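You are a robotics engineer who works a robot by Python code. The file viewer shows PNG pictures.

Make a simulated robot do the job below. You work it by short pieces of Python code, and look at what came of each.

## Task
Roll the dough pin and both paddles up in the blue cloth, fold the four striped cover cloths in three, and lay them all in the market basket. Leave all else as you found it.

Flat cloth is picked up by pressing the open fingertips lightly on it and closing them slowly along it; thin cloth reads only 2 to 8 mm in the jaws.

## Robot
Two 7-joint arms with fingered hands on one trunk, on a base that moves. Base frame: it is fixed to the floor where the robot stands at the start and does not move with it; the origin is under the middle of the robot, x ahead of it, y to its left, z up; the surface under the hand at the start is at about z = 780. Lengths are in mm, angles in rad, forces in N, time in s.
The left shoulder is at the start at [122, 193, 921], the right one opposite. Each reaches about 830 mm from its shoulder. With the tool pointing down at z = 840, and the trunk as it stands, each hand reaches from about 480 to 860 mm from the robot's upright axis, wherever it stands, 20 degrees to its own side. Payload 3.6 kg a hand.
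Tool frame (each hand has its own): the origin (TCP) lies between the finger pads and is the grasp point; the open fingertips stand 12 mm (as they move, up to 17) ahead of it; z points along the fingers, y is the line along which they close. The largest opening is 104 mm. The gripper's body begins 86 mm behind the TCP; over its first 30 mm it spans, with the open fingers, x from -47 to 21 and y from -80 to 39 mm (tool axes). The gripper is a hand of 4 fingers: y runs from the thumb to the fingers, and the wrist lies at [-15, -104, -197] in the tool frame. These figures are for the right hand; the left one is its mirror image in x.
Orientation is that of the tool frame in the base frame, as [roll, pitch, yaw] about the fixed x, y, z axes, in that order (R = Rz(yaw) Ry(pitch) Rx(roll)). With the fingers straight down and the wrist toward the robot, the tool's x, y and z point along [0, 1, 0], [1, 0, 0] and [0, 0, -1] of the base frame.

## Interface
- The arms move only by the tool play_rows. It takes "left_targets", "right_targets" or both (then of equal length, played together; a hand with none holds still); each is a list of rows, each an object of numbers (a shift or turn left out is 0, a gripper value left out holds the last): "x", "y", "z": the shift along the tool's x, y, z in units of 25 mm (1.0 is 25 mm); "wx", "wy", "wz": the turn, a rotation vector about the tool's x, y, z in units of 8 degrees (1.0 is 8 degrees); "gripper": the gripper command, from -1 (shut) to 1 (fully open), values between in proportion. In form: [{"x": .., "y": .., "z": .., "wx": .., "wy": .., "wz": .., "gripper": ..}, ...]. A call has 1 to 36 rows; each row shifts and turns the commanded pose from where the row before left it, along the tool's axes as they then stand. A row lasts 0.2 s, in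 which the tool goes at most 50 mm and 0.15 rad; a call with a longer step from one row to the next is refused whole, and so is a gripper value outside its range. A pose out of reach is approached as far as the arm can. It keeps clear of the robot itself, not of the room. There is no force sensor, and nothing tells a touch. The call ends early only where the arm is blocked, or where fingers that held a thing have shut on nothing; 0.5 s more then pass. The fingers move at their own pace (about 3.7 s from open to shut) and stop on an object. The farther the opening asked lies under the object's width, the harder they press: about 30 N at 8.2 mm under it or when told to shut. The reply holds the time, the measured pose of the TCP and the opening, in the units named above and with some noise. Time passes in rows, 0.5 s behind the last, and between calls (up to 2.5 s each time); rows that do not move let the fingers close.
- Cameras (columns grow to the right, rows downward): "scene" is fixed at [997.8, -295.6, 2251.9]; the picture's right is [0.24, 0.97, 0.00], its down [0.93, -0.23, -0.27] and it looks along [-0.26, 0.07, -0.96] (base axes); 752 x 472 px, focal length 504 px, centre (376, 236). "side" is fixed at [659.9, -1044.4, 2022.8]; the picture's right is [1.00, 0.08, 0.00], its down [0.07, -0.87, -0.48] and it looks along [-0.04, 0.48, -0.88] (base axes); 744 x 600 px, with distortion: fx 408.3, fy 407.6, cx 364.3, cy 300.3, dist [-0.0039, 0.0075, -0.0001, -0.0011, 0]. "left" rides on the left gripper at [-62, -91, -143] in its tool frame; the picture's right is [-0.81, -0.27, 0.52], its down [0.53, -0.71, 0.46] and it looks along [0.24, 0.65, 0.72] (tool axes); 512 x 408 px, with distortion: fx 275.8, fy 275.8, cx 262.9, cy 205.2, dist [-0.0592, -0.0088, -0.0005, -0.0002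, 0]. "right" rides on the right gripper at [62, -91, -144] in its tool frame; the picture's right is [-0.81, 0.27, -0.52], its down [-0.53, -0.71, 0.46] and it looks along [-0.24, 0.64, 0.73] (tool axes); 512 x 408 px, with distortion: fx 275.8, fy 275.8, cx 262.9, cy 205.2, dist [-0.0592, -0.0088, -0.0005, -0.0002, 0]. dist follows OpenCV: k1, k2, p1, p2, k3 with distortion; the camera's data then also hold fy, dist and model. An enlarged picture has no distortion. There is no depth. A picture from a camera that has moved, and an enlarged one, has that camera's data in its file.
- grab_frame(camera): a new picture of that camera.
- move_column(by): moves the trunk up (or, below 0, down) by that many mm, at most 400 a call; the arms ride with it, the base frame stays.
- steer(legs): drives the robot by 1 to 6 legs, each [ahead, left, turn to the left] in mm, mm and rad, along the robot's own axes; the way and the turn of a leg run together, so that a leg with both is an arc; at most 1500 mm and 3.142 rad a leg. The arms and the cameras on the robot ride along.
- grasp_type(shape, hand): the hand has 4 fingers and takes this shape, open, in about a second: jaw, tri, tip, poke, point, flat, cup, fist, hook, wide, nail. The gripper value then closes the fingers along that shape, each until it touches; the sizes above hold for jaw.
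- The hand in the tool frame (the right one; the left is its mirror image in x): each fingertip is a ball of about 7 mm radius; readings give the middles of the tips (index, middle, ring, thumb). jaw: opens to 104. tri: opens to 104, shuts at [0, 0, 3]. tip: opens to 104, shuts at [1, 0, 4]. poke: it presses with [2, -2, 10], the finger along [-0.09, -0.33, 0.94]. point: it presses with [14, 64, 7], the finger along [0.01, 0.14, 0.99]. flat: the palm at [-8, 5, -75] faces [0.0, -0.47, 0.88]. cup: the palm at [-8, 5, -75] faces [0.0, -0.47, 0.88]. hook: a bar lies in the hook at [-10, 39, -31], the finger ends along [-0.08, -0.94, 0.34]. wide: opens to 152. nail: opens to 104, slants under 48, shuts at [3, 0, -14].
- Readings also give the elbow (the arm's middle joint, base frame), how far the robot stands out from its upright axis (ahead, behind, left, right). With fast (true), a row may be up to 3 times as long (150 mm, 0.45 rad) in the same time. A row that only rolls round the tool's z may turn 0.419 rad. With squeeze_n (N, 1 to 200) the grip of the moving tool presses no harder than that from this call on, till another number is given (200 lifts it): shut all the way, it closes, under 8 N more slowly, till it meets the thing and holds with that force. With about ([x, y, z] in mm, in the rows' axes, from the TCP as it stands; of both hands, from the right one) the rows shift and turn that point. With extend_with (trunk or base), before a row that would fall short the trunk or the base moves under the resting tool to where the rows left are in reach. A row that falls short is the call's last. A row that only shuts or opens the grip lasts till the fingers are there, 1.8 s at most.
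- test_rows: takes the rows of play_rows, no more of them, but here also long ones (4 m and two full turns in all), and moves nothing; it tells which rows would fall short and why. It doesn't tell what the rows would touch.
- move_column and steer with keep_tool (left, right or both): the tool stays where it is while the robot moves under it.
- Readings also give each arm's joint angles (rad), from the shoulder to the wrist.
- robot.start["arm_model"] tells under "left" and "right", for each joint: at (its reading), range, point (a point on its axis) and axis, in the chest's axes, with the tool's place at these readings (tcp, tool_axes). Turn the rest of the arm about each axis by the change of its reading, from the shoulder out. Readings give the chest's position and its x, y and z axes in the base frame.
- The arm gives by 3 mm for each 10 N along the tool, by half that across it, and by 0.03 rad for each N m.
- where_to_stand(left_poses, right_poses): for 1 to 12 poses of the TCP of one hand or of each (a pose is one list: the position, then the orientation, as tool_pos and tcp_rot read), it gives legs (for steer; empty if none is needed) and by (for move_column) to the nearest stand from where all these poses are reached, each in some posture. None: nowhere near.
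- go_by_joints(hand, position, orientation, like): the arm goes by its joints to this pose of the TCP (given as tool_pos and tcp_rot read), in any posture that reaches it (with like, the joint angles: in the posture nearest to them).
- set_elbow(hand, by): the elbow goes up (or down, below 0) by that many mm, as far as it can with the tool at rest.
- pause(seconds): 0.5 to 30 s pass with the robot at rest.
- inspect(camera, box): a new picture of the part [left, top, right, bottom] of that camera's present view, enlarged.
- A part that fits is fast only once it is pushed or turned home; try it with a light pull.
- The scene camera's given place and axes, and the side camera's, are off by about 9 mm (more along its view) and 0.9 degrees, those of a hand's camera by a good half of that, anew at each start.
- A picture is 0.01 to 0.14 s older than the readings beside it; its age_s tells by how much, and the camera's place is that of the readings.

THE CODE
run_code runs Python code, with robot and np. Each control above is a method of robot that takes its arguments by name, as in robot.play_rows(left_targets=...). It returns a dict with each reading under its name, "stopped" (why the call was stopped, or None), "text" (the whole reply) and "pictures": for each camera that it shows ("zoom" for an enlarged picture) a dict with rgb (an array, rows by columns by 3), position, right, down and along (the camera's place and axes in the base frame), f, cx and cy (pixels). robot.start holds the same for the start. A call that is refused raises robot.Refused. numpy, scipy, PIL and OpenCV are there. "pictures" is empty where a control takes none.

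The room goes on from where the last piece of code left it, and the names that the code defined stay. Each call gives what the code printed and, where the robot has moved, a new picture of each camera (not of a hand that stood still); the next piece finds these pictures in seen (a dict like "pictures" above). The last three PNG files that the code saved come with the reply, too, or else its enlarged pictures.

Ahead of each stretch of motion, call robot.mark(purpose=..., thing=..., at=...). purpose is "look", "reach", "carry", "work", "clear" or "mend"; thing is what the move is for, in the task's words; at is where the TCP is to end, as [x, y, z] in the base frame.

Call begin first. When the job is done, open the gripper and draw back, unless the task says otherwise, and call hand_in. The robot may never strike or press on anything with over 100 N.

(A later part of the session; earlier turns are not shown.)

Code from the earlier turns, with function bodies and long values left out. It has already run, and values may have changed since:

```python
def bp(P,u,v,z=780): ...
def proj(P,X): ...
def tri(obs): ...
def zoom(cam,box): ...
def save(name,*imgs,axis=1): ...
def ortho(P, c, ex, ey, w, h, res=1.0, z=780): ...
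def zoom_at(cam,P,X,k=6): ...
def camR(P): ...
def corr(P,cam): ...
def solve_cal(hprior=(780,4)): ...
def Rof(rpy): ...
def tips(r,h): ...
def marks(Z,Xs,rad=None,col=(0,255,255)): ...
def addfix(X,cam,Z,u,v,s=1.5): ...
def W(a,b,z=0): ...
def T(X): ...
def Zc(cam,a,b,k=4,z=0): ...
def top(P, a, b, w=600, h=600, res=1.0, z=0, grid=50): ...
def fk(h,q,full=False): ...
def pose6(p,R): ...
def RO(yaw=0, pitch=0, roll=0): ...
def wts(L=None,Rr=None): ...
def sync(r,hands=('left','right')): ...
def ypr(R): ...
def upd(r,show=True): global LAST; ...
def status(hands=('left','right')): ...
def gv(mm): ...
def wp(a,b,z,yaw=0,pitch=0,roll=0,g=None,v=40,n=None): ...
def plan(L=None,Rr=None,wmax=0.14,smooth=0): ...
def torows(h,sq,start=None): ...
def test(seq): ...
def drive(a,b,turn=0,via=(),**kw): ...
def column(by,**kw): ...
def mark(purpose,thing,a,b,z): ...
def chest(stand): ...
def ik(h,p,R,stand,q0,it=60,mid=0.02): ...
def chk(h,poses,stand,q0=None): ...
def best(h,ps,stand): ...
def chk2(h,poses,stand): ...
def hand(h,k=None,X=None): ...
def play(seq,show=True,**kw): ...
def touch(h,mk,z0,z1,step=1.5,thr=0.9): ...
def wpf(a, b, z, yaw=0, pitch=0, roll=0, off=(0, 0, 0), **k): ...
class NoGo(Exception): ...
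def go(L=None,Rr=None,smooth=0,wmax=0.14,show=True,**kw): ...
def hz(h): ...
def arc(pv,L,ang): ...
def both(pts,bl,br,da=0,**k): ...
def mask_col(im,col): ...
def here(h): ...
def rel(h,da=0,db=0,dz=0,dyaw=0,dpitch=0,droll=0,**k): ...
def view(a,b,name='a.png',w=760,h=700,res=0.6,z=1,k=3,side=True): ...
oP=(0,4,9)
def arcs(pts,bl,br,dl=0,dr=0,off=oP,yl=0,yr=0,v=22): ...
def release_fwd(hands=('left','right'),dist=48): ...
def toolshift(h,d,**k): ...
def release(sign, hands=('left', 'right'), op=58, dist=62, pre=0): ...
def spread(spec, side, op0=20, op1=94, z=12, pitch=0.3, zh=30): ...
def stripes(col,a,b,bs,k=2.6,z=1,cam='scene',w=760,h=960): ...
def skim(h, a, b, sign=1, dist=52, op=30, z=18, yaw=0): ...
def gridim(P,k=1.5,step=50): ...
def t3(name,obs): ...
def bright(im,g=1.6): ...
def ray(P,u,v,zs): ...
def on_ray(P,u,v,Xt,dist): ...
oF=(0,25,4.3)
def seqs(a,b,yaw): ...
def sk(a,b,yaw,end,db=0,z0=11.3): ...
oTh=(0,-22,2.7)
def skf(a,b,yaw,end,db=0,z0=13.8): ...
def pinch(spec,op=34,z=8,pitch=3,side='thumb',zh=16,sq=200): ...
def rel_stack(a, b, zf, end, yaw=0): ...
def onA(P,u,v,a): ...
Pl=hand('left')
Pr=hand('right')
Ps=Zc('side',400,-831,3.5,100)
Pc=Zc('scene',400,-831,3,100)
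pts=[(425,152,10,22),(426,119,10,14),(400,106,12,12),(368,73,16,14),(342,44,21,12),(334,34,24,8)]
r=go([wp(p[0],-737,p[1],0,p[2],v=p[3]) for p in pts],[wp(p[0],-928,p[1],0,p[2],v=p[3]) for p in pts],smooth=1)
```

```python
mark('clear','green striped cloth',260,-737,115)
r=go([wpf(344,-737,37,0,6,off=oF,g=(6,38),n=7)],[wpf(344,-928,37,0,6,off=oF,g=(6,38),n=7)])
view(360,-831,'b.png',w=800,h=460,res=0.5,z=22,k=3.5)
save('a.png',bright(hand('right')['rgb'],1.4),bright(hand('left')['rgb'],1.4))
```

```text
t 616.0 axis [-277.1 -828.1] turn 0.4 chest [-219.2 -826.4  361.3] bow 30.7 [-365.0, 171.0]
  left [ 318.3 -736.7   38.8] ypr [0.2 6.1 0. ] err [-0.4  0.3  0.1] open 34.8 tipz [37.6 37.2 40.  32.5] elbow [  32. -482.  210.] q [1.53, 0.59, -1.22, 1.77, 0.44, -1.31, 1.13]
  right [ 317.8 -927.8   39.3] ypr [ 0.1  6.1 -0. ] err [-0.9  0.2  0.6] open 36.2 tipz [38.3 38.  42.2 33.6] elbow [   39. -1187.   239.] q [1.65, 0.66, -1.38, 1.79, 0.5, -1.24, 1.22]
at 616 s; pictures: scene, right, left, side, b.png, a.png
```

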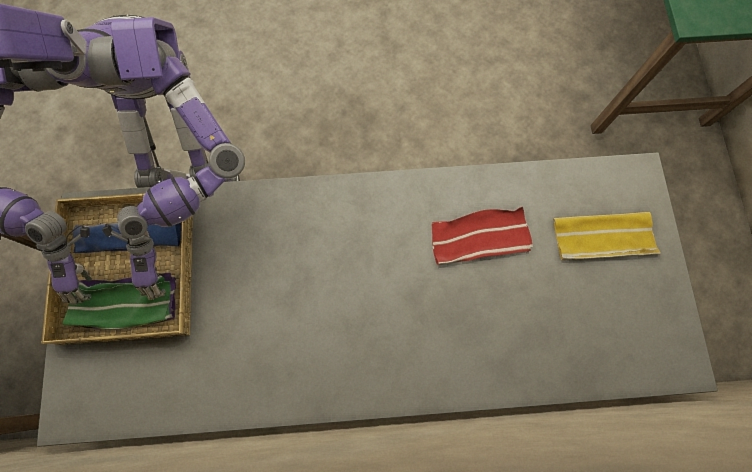

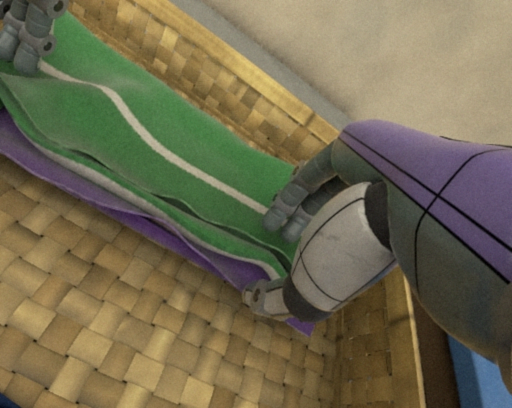

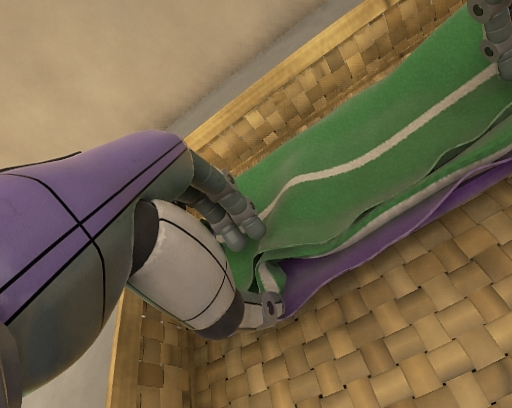

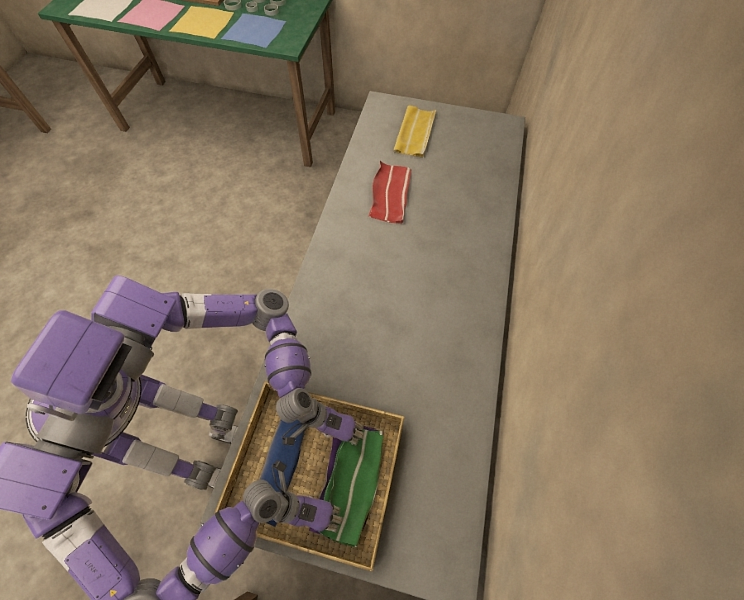

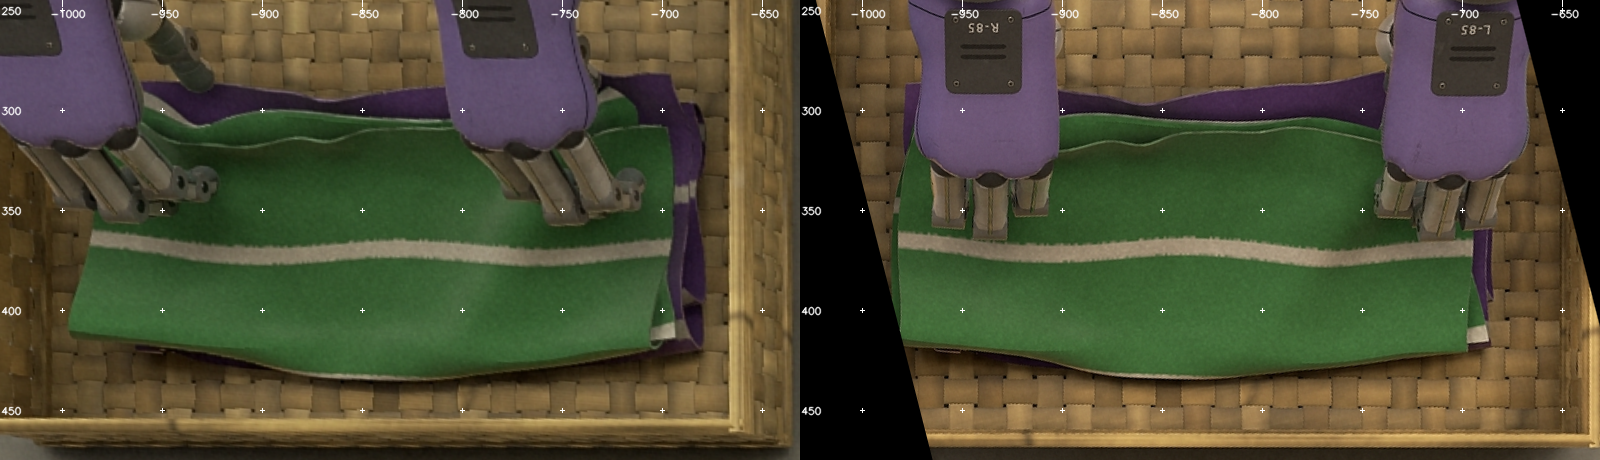

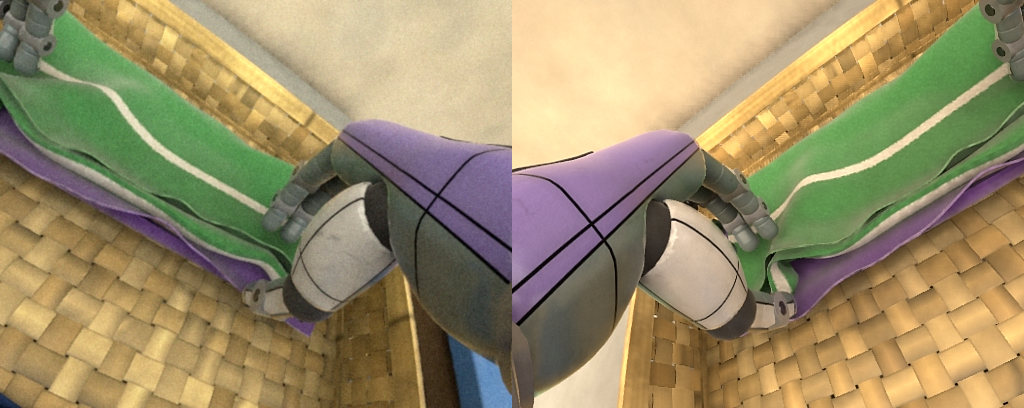

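```python
def off_stack(b,a0,z0,aend=200):
    return [wpf(a0-32,b,z0+2,0,-2,off=oF,v=8),wpf(a0-52,b,z0+16,0,-3,off=oF,v=11),wp(a0-100,b,100,0,2,v=24),wp(aend,b,120,0,4.5,g=46,v=26)]
r=go(off_stack(-737,344,37),off_stack(-928,344,37),smooth=1)
view(350,-831,'b.png',w=800,h=460,res=0.5,z=22,k=3.5)
save('a.png',bright(hand('right')['rgb'],1.4),bright(hand('left')['rgb'],1.4))
view(235,236,'c.png',w=800,h=460,res=0.5,z=4,k=4)
```

```text
t 618.7 axis [-277.1 -828. ] turn 0.4 chest [-219.1 -826.2  361.2] bow 30.7 [-365.0, 171.0]
  left [ 199.6 -736.5  119.3] ypr [ 0.3  4.8 -0.1] err [-0.4  0.5 -0.7] open 43.8 tipz [117.9 117.4 120.2 113.2] elbow [  22. -448.  235.] q [1.58, 0.72, -1.17, 2.3, 0.57, -1.71, 1.31]
  right [ 199.1 -927.8  119.5] ypr [-0.1  4.5  0.1] err [-0.9  0.2 -0.5] open 44.1 tipz [118.1 118.1 121.4 113.9] elbow [   21. -1224.   269.] q [1.72, 0.81, -1.31, 2.32, 0.64, -1.62, 1.39]
at 619 s; pictures: scene, right, left, side, b.png, a.png, c.png
```

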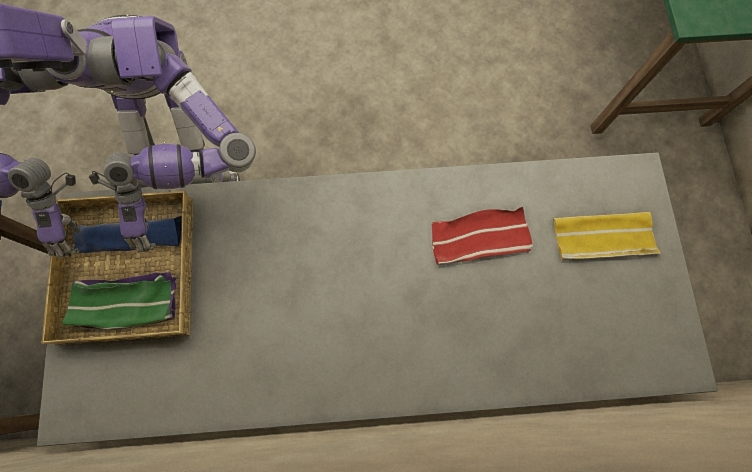

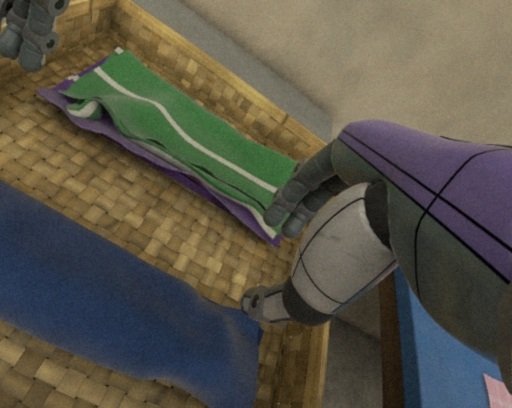

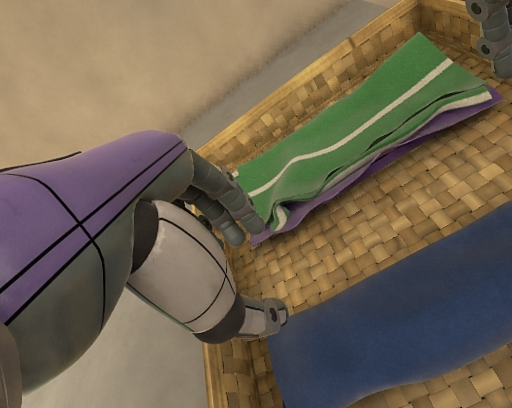

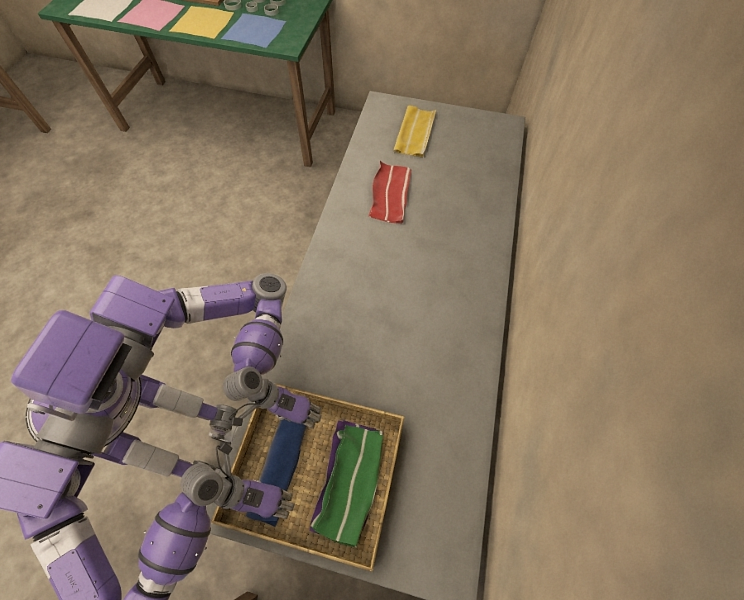

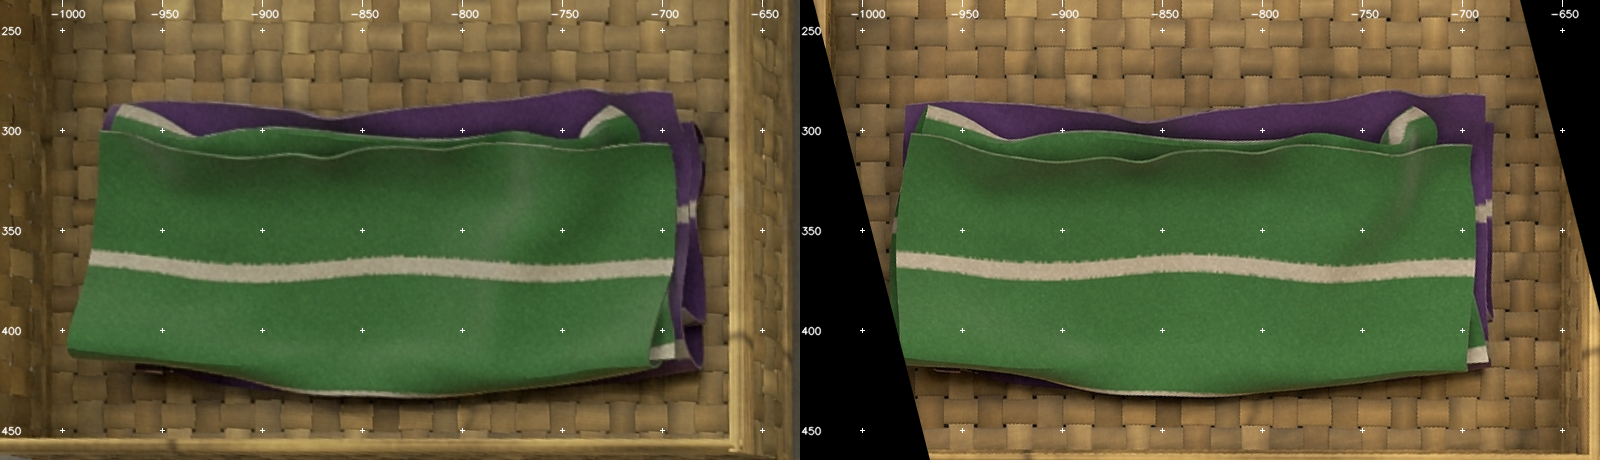

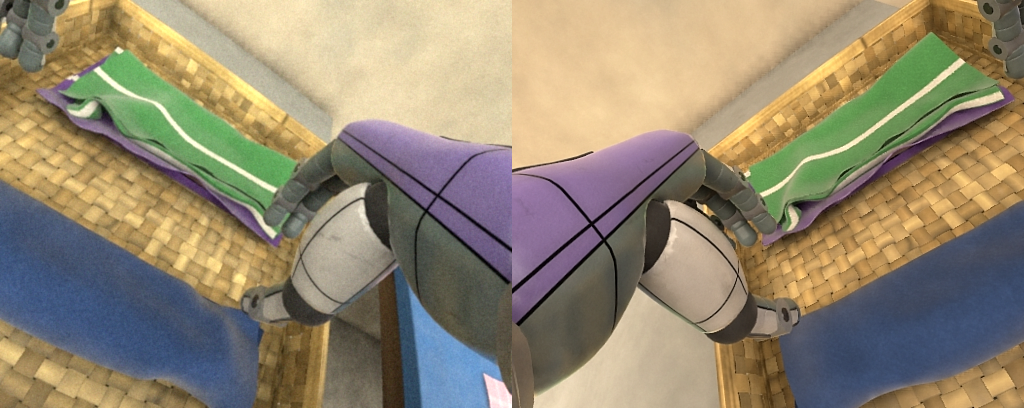

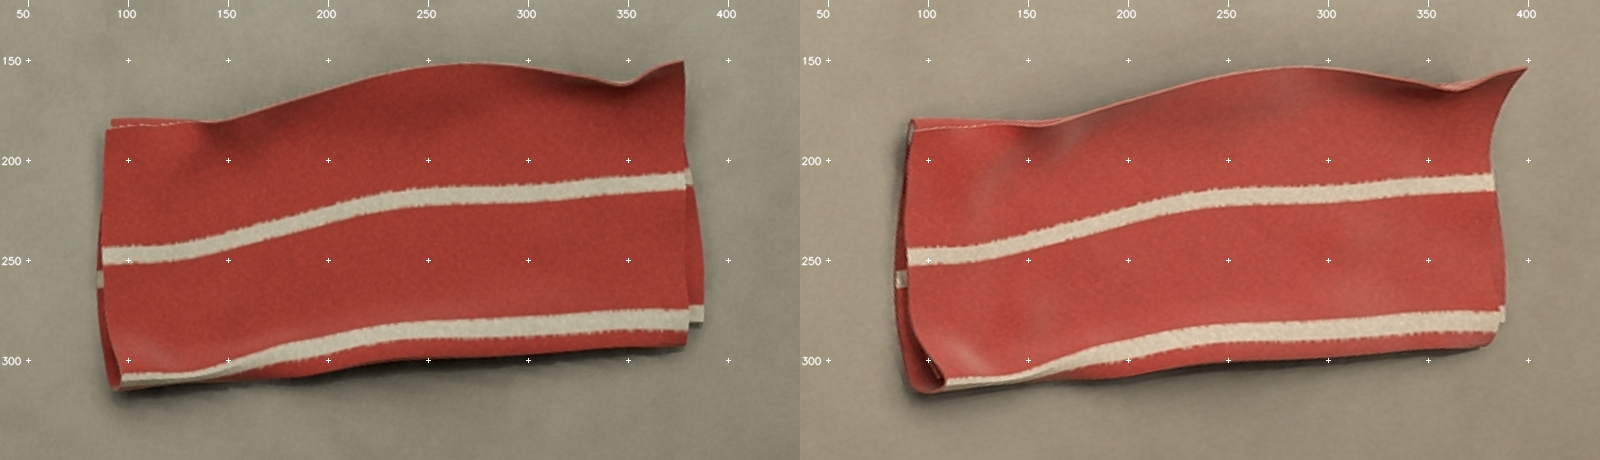

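```python
mark('reach','red striped cloth',185,333,8)
drive(-285,222,0)
r=go([wp(182,330,62,3,4.5,g=46,v=24)],[wp(200,140,62,3,4.5,g=46,v=24)])
Pl=hand('left');Pr=hand('right')
save('a.png',top(Pr,200,170,700,330,0.33,z=3,grid=25),top(Pl,190,300,700,330,0.33,z=3,grid=25))
save('b.png',bright(hand('right',2.2,W(185,180,5))['rgb'],1.3),bright(hand('left',2.2,W(170,300,5))['rgb'],1.3))
```

```text
t 628.1 axis [-278.7  242.1] turn -0.6 chest [-219.9  242.8  361.2] bow 30.7 [-365.0, 171.0]
  left [200.4 326.6 119.3] ypr [-0.6  4.6 -0.1] err [0. 0. 0.] open 43.8 tipz [117.8 117.3 120.1 113.3] elbow [ 26. 617. 235.] q [1.58, 0.72, -1.17, 2.3, 0.57, -1.71, 1.31]
  right [197.3 135.6 119.6] ypr [-0.8  4.4  0. ] err [0. 0. 0.] open 44.1 tipz [118.2 118.2 121.5 114. ] elbow [  15. -158.  269.] q [1.72, 0.8, -1.31, 2.32, 0.64, -1.62, 1.39]
t 629.1 axis [-278.7  241.9] turn -0.6 chest [-219.9  242.   361.2] bow 30.7 [-365.0, 171.0]
  left [182.1 329.3  61.8] ypr [ 3.2  4.6 -0.1] err [ 0.1 -0.7 -0.2] open 43.8 tipz [60.3 59.8 62.6 55.8] elbow [  6. 619. 204.] q [1.45, 0.72, -1.25, 2.31, 0.38, -1.69, 1.4]
  right [199.5 139.   61.8] ypr [ 3.1  4.2 -0.1] err [-0.5 -1.  -0.2] open 44.1 tipz [60.3 60.3 63.6 56.3] elbow [   1. -160.  242.] q [1.6, 0.81, -1.38, 2.25, 0.49, -1.47, 1.34]
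at 629 s; pictures: scene, right, left, side, a.png, b.png
```

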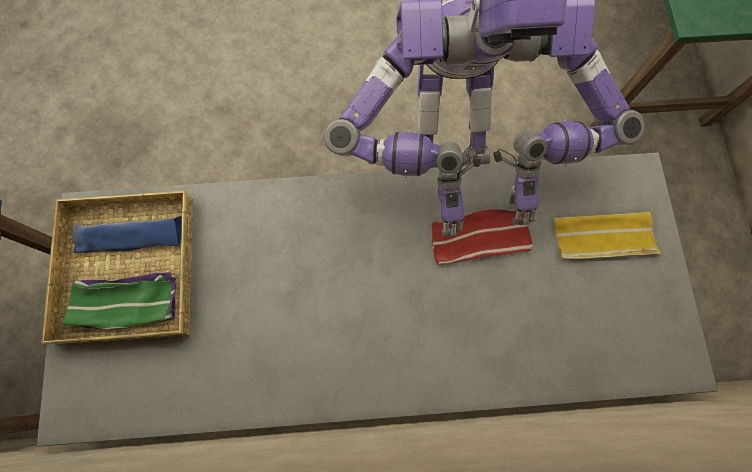

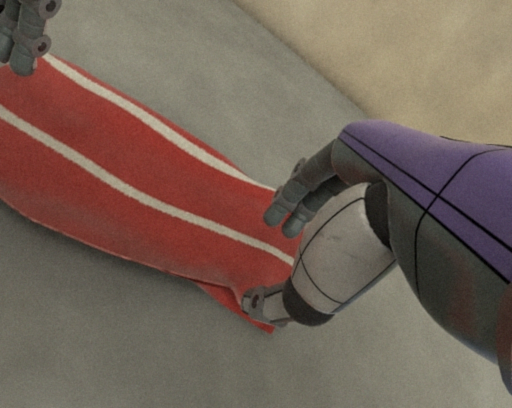

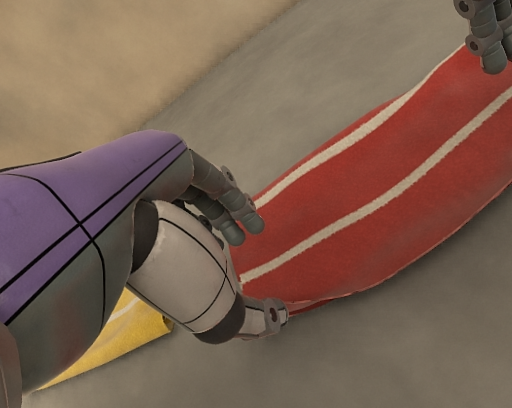

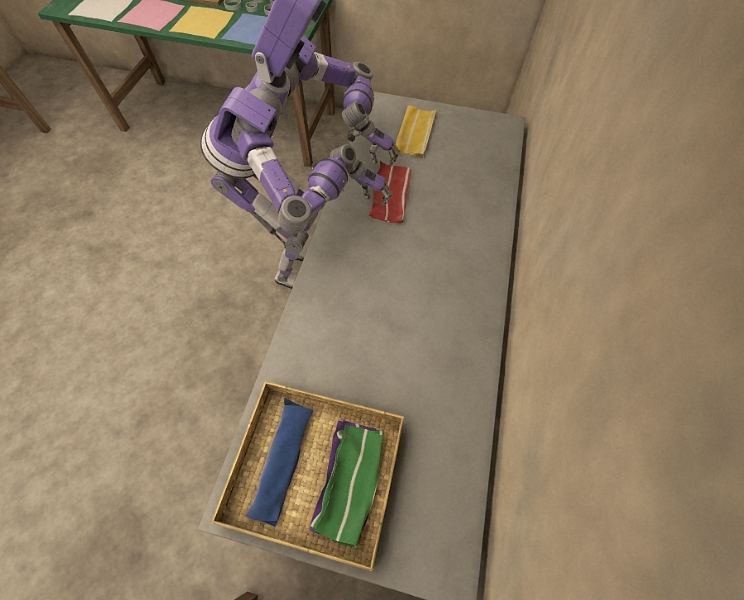

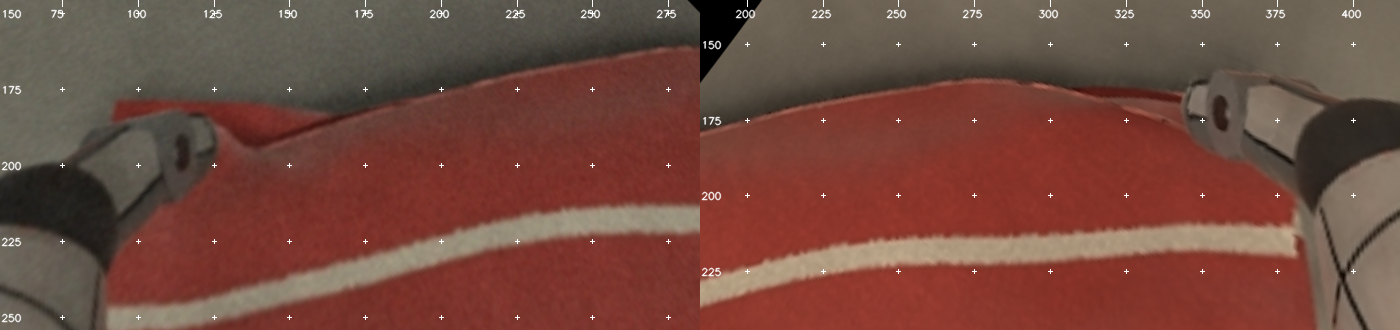

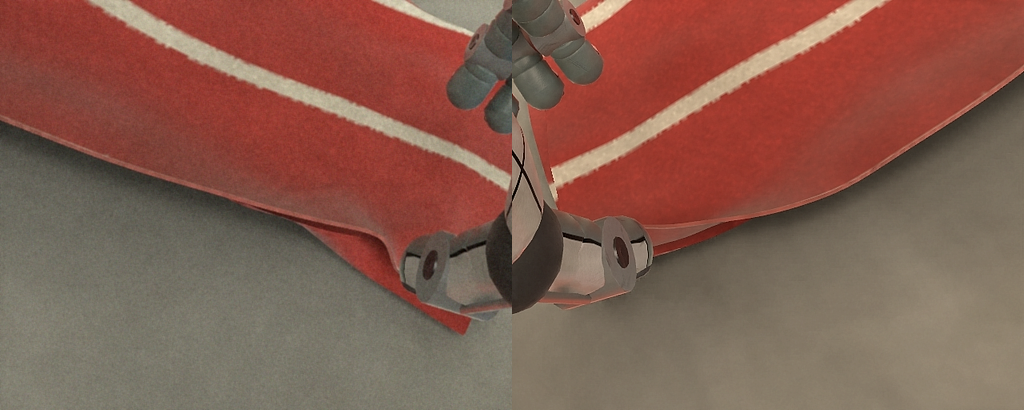

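```python
r=go([wp(182,330,34,4,4.5,g=48,v=16)],[wp(202,140,34,4,4.5,g=48,v=16)],show=False)
r=pinch({'left':(157,328,4),'right':(177,138,4)},op=48,z=8,pitch=4.5,side='thumb',zh=20)
mark('carry','red striped cloth',334,-737,46)
r=go([rel('left',0,0,12,v=6),rel('left',10,0,50,-1,3,v=13)],[rel('right',0,0,12,v=6),rel('right',4,0,50,-1,3,v=13)])
print(r['left_fingertips'],r['right_fingertips'])
save('a.png',hz('right'),hz('left'),Zc('side',240,236,6,30))
```

```text
t 634.4 axis [-278.7  241.9] turn -0.6 chest [-220.6  242.   360.9] bow 30.7 [-365.0, 171.0]
  left [204.9 329.6  11.9] ypr [ 3.9  4.8 -0. ] err [ 0.5 -1.7  2.9] open 6.1 tipz [ 8.5  9.3 12.4 13.1] elbow [ -1. 613. 188.] q [1.39, 0.7, -1.31, 2.15, 0.28, -1.54, 1.4]
  right [224.2 141.1  11.5] ypr [ 4.1  4.8 -0. ] err [-0.2 -0.2  2.5] open 6.4 tipz [ 8.6  9.4 11.8 10. ] elbow [  -0. -151.  223.] q [1.54, 0.78, -1.44, 2.09, 0.39, -1.31, 1.32]
left [[-6.4, 11.7, 4.4], [10.8, 10.7, 3.5], [28.1, 6.2, 0.0], [1.0, 0.0, -1.2]]
right [[5.8, 10.6, 3.8], [-10.9, 9.0, 2.9], [-28.3, 5.1, 0.1], [4.2, -5.4, 1.1]]
t 636.1 axis [-278.7  241.9] turn -0.6 chest [-219.8  242.   361. ] bow 30.7 [-365.0, 171.0]
  left [215.1 330.9  59.2] ypr [3.2 7.5 0. ] err [ 0.7 -0.4  0.2] open 5.5 tipz [56.7 57.3 60.1 59.7] elbow [ 10. 616. 206.] q [1.47, 0.72, -1.26, 2.22, 0.34, -1.61, 1.37]
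  right [228.9 140.2  58.3] ypr [3.2 7.3 0.1] err [ 0.5 -1.1 -0.7] open 2.9 tipz [54.9 55.9 58.4 56.3] elbow [   6. -155.  241.] q [1.61, 0.79, -1.4, 2.17, 0.44, -1.39, 1.33]
[[-6.3, 10.6, 3.9], [10.2, 10.3, 3.3], [27.9, 4.3, -0.3], [-0.4, -1.4, -0.7]] [[6.7, 10.3, 4.8], [-11.3, 7.0, 3.3], [-28.3, 3.8, 0.3], [5.4, -4.7, 1.4]]
at 636 s; pictures: scene, right, left, side, a.png
```

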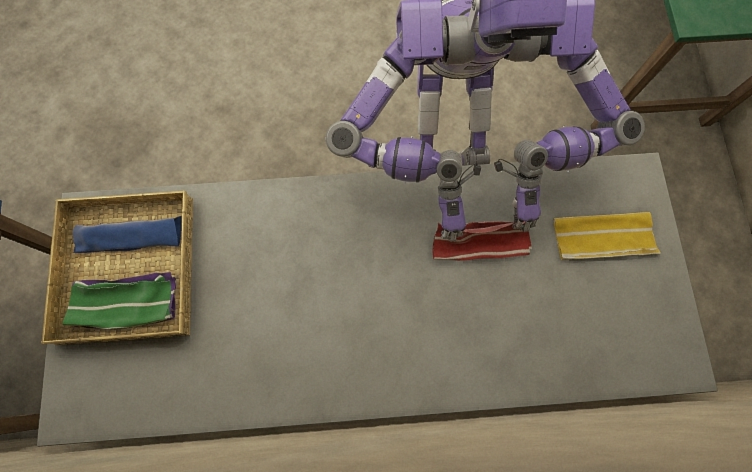

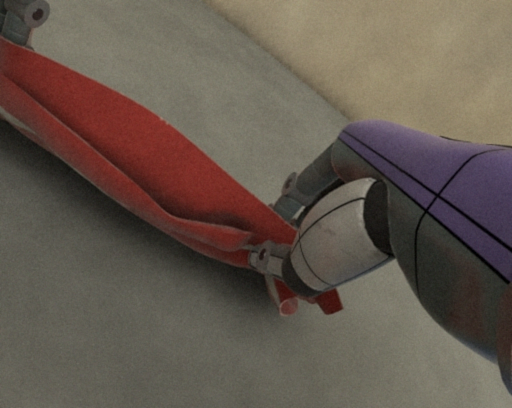

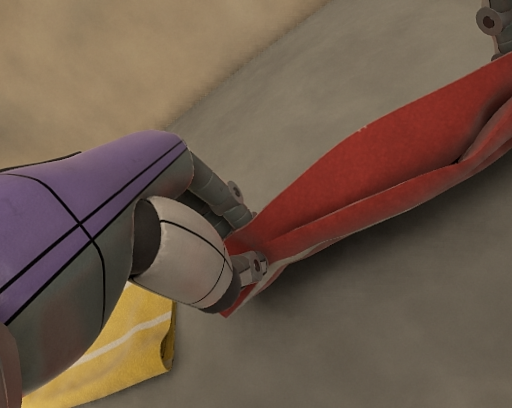

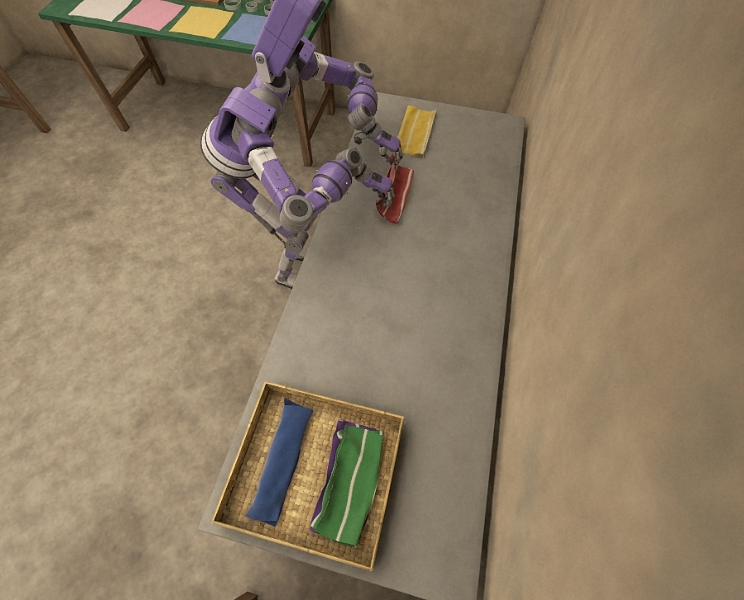

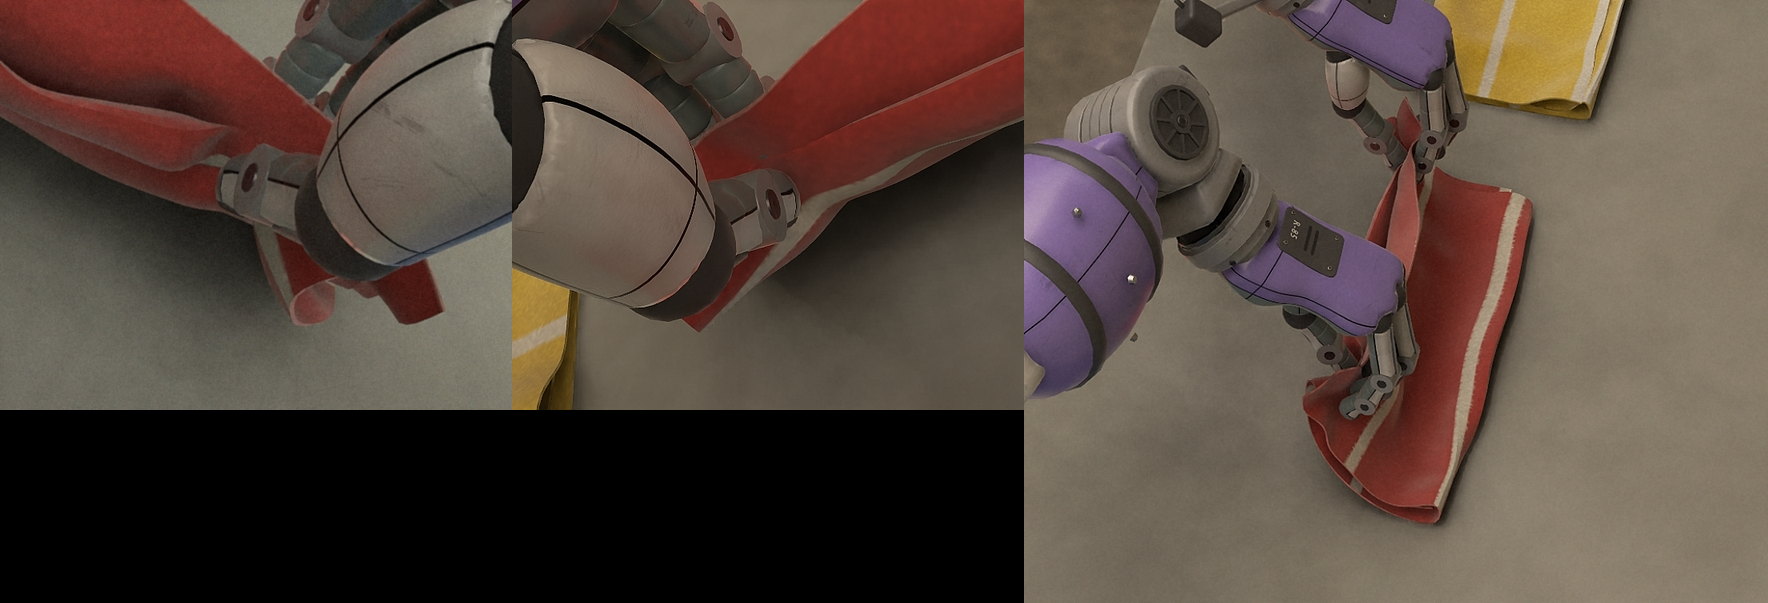

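```python
r=go([wp(245,331,122,2,13,v=16),wp(315,331,185,0.5,17,v=22),wp(426,330.3,203,-0.6,18,v=28)],[wp(253,140,122,2,13,v=16),wp(318,139.5,185,0.5,17,v=22),wp(424,138.7,203,-0.6,18,v=28)],smooth=2)
i1=Zc('side',425,236,5,170)
if min(r['left_opening'],r['right_opening'])>0.8:
    r=drive(-281,-815,0)
Pl=hand('left');Pr=hand('right');Ps=Zc('side',400,-831,3.5,100);Pc=Zc('scene',400,-831,3,100)
save('a.png',Ps,Pc)
save('b.png',bright(Pr['rgb'],1.4),bright(Pl['rgb'],1.4),i1)
```

```text
t 639.6 axis [-278.7  241.9] turn -0.6 chest [-219.9  241.9  361.1] bow 30.7 [-365.0, 171.0]
  left [427.2 329.5 203.2] ypr [-0.8 18.1  0.1] err [ 1.2 -0.8  0.2] open 5.5 tipz [202.8 203.3 204.9 203.4] elbow [ 81. 555. 284.] q [1.83, 0.49, -1.12, 1.52, 0.54, -1.26, 0.94]
  right [424.8 137.1 202.8] ypr [-0.5 17.7  0. ] err [ 0.8 -1.6 -0.2] open 2.6 tipz [202.8 202.6 203.7 200. ] elbow [ 73. -88. 308.] q [1.92, 0.53, -1.27, 1.52, 0.61, -1.21, 1.02]
t 649.2 axis [-282.9 -814.2] turn -0.1 chest [-223.6 -813.1  361.1] bow 30.7 [-365.0, 171.0]
  left [ 422.3 -720.6  202.8] ypr [-0.3 18.2  0.1] err [0. 0. 0.] open 5.5 tipz [202.4 202.9 204.5 203. ] elbow [  74. -497.  283.] q [1.83, 0.49, -1.12, 1.52, 0.53, -1.26, 0.94]
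  right [ 421.5 -912.6  202.7] ypr [-0.  17.9 -0. ] err [0. 0. 0.] open 2.6 tipz [202.7 202.6 203.6 199.9] elbow [   73. -1141.   307.] q [1.92, 0.53, -1.27, 1.52, 0.61, -1.21, 1.02]
at 649 s; pictures: scene, right, left, side, a.png, b.png
```

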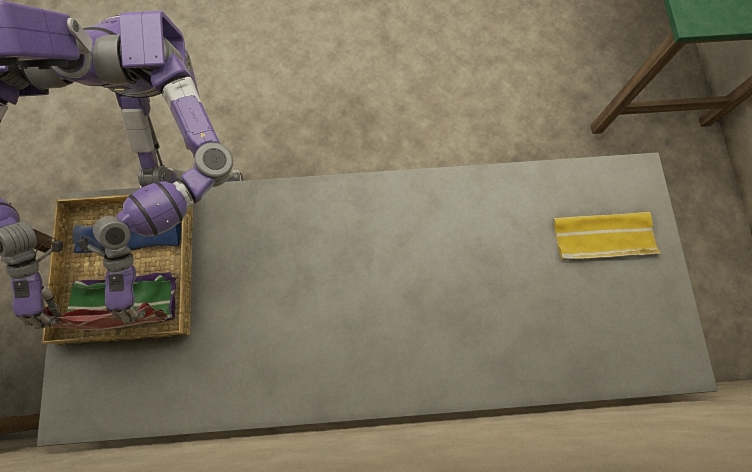

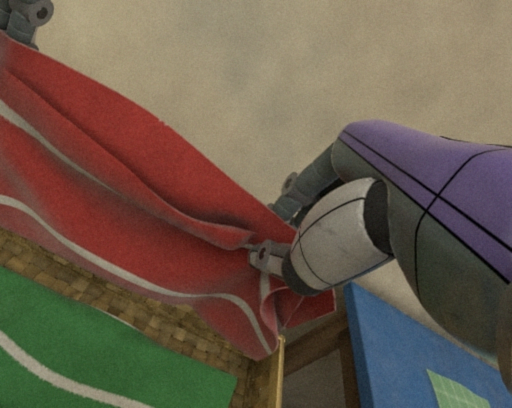

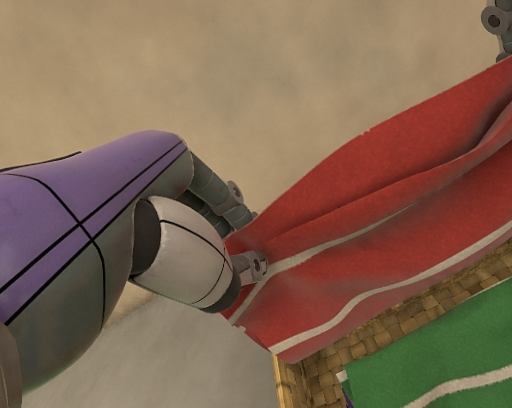

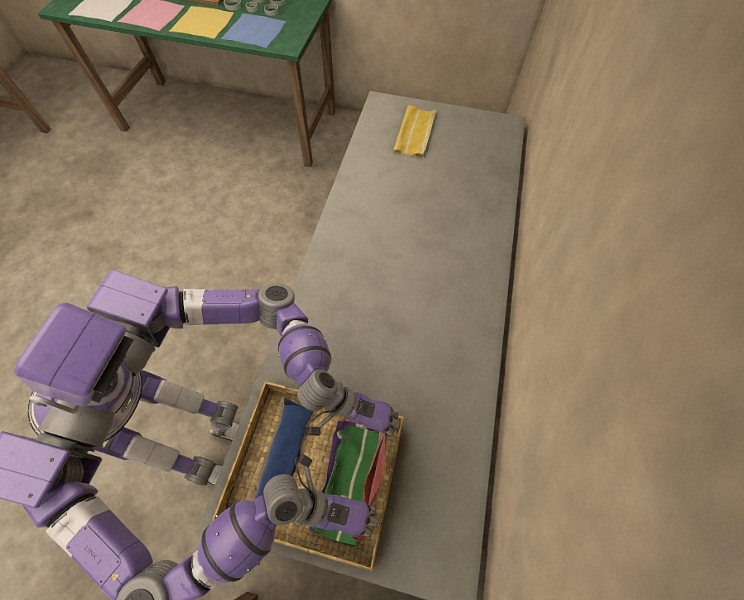

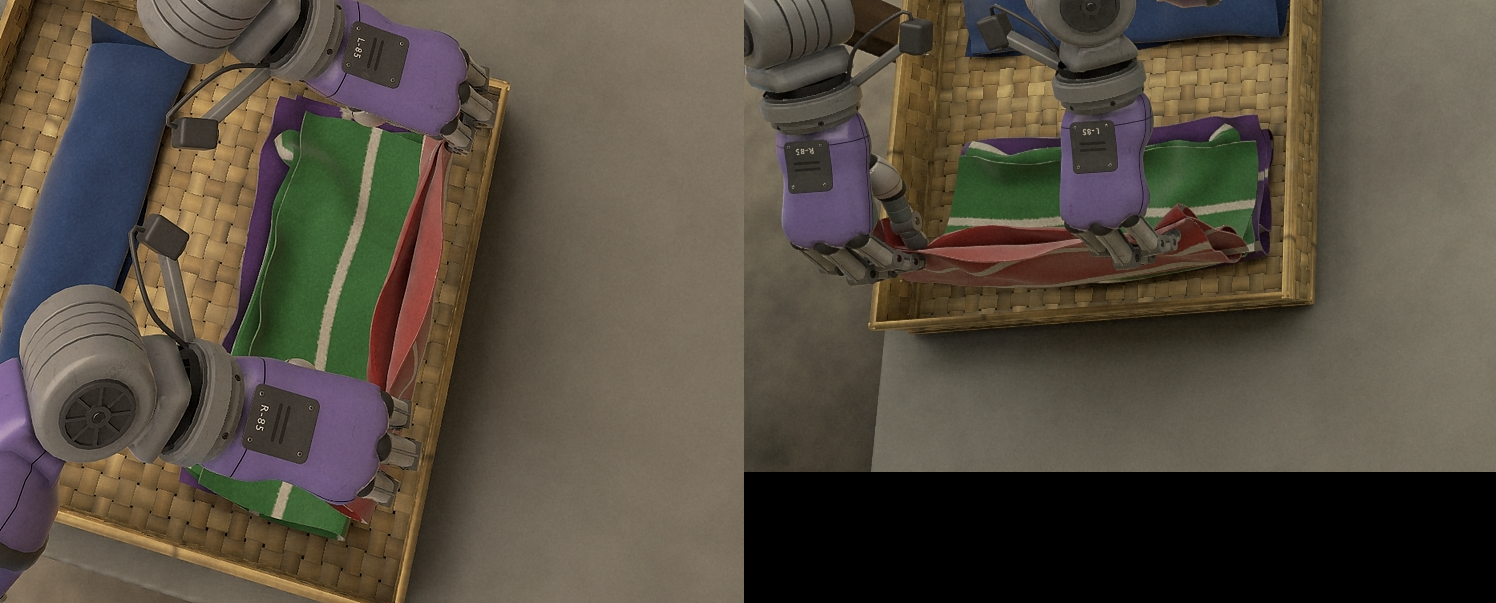

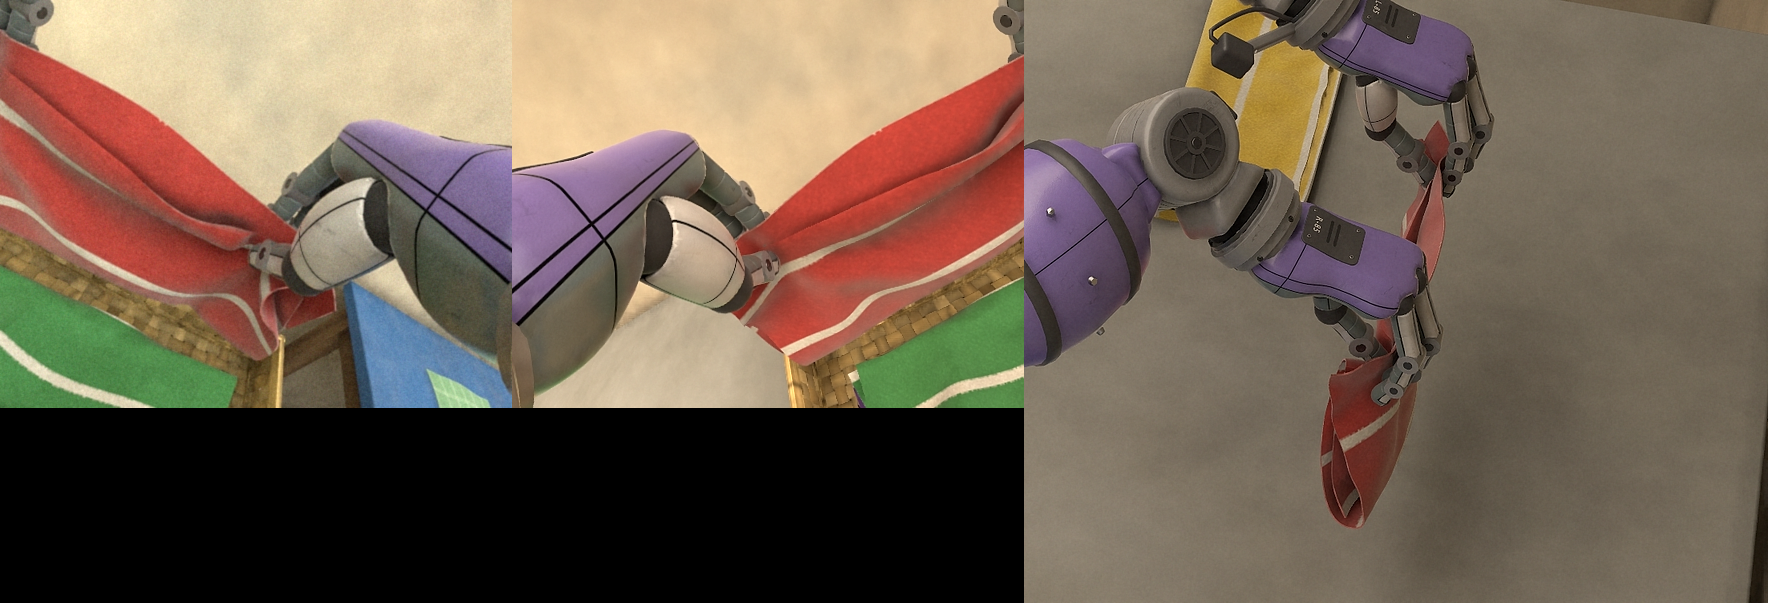

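```python
pts=[(425,162,16,20),(426,128,16,14),(401,115,17,12),(369,84,21,14),(344,56,25,12),(336,45,28,8)]
r=go([wp(p[0],-737,p[1],0,p[2],v=p[3]) for p in pts],[wp(p[0],-929,p[1],0,p[2],v=p[3]) for p in pts],smooth=1)
view(360,-831,'b.png',w=800,h=460,res=0.5,z=32,k=3.5)
save('a.png',bright(hand('right')['rgb'],1.4),bright(hand('left')['rgb'],1.4))
```

```text
t 653.8 axis [-282.9 -814.2] turn -0.1 chest [-223.6 -812.8  361.1] bow 30.7 [-365.0, 171.0]
  left [ 335.8 -736.9   45.8] ypr [-0.1 28.  -0. ] err [-0.2  0.1  0.8] open 5.2 tipz [47.7 47.7 48.1 45.8] elbow [  10. -469.  182.] q [1.41, 0.6, -1.28, 1.83, -0.1, -1.19, 1.36]
  right [ 335.5 -928.4   45.7] ypr [-0.2 27.7  0.1] err [-0.5  0.6  0.7] open 2.6 tipz [47.8 46.9 47.1 42.3] elbow [    3. -1189.   208.] q [1.49, 0.72, -1.37, 1.86, -0.05, -1.13, 1.44]
at 654 s; pictures: scene, right, left, side, b.png, a.png
```

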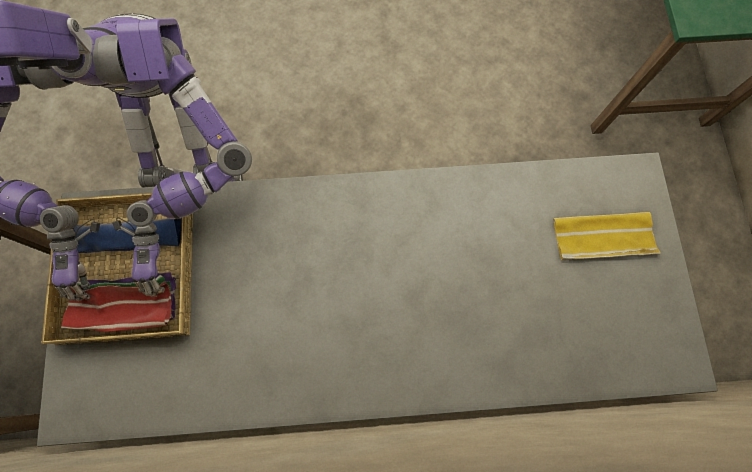

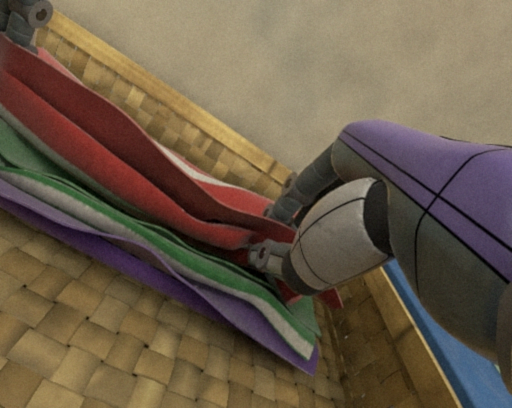

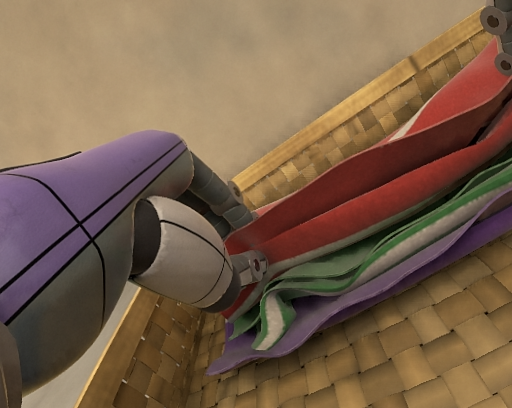

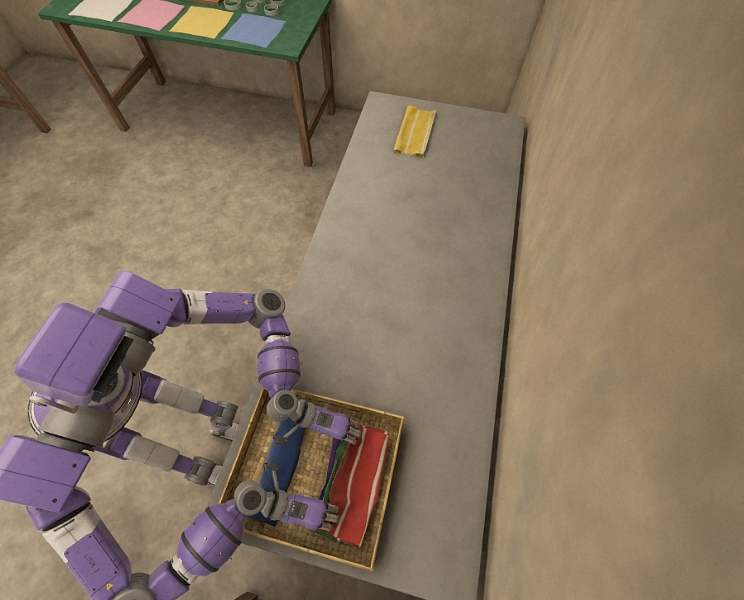

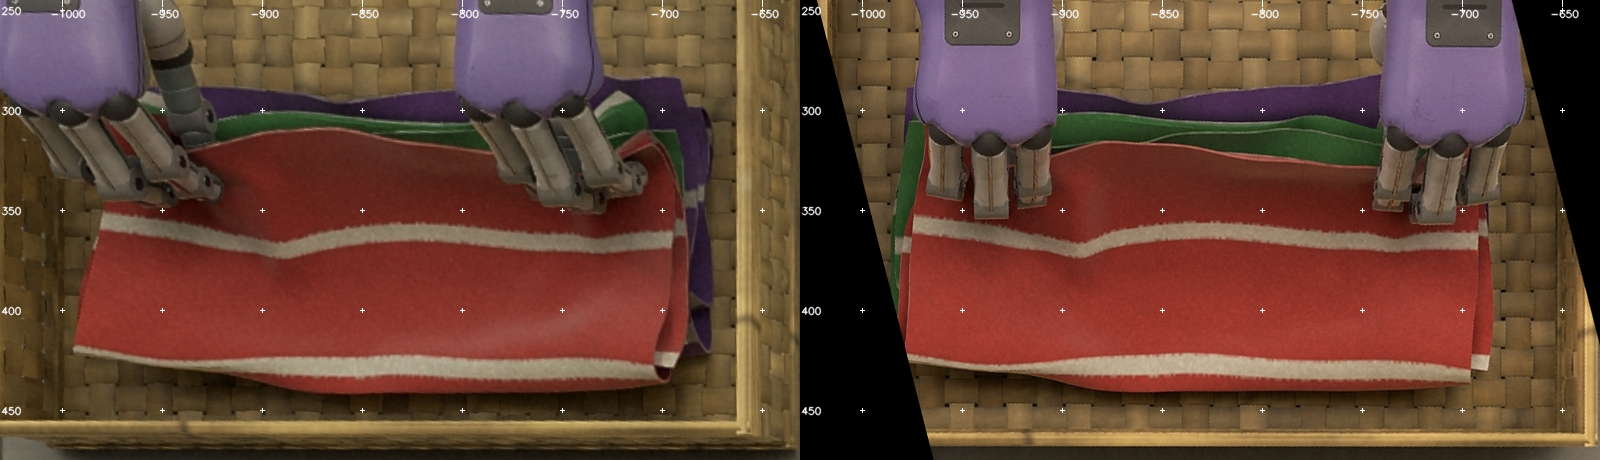

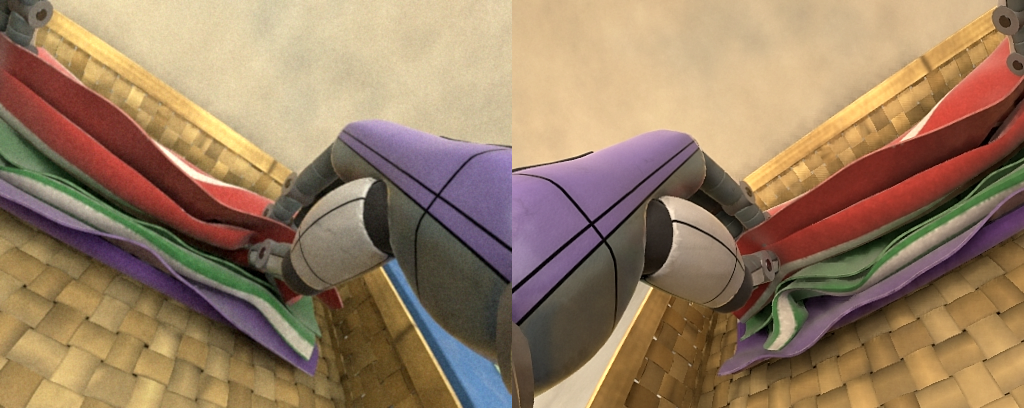

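```python
mark('clear','red striped cloth',235,-737,120)
r=go([wpf(345,-737,51,0,5,off=oF,g=(6,46),n=8)],[wpf(345,-929,50,0,5,off=oF,g=(6,46),n=8)])
view(360,-831,'b.png',w=800,h=460,res=0.5,z=36,k=3.5)
save('a.png',bright(hand('right')['rgb'],1.4),bright(hand('left')['rgb'],1.4))
```

```text
t 656.5 axis [-282.9 -814.2] turn -0.1 chest [-223.8 -813.   361.8] bow 30.7 [-365.0, 171.0]
  left [ 319.8 -737.3   53.8] ypr [-0.2  4.9 -0. ] err [ 0.1 -0.3  0.7] open 42.3 tipz [53.2 53.1 57.  48.4] elbow [  39. -482.  214.] q [1.55, 0.55, -1.19, 1.74, 0.48, -1.36, 1.09]
  right [ 319.3 -928.4   52.8] ypr [-0.  5. -0.] err [-0.5  0.6  0.7] open 45.2 tipz [51.1 51.9 55.5 47.4] elbow [   31. -1179.   246.] q [1.66, 0.68, -1.34, 1.77, 0.57, -1.24, 1.16]
at 656 s; pictures: scene, right, left, side, b.png, a.png
```

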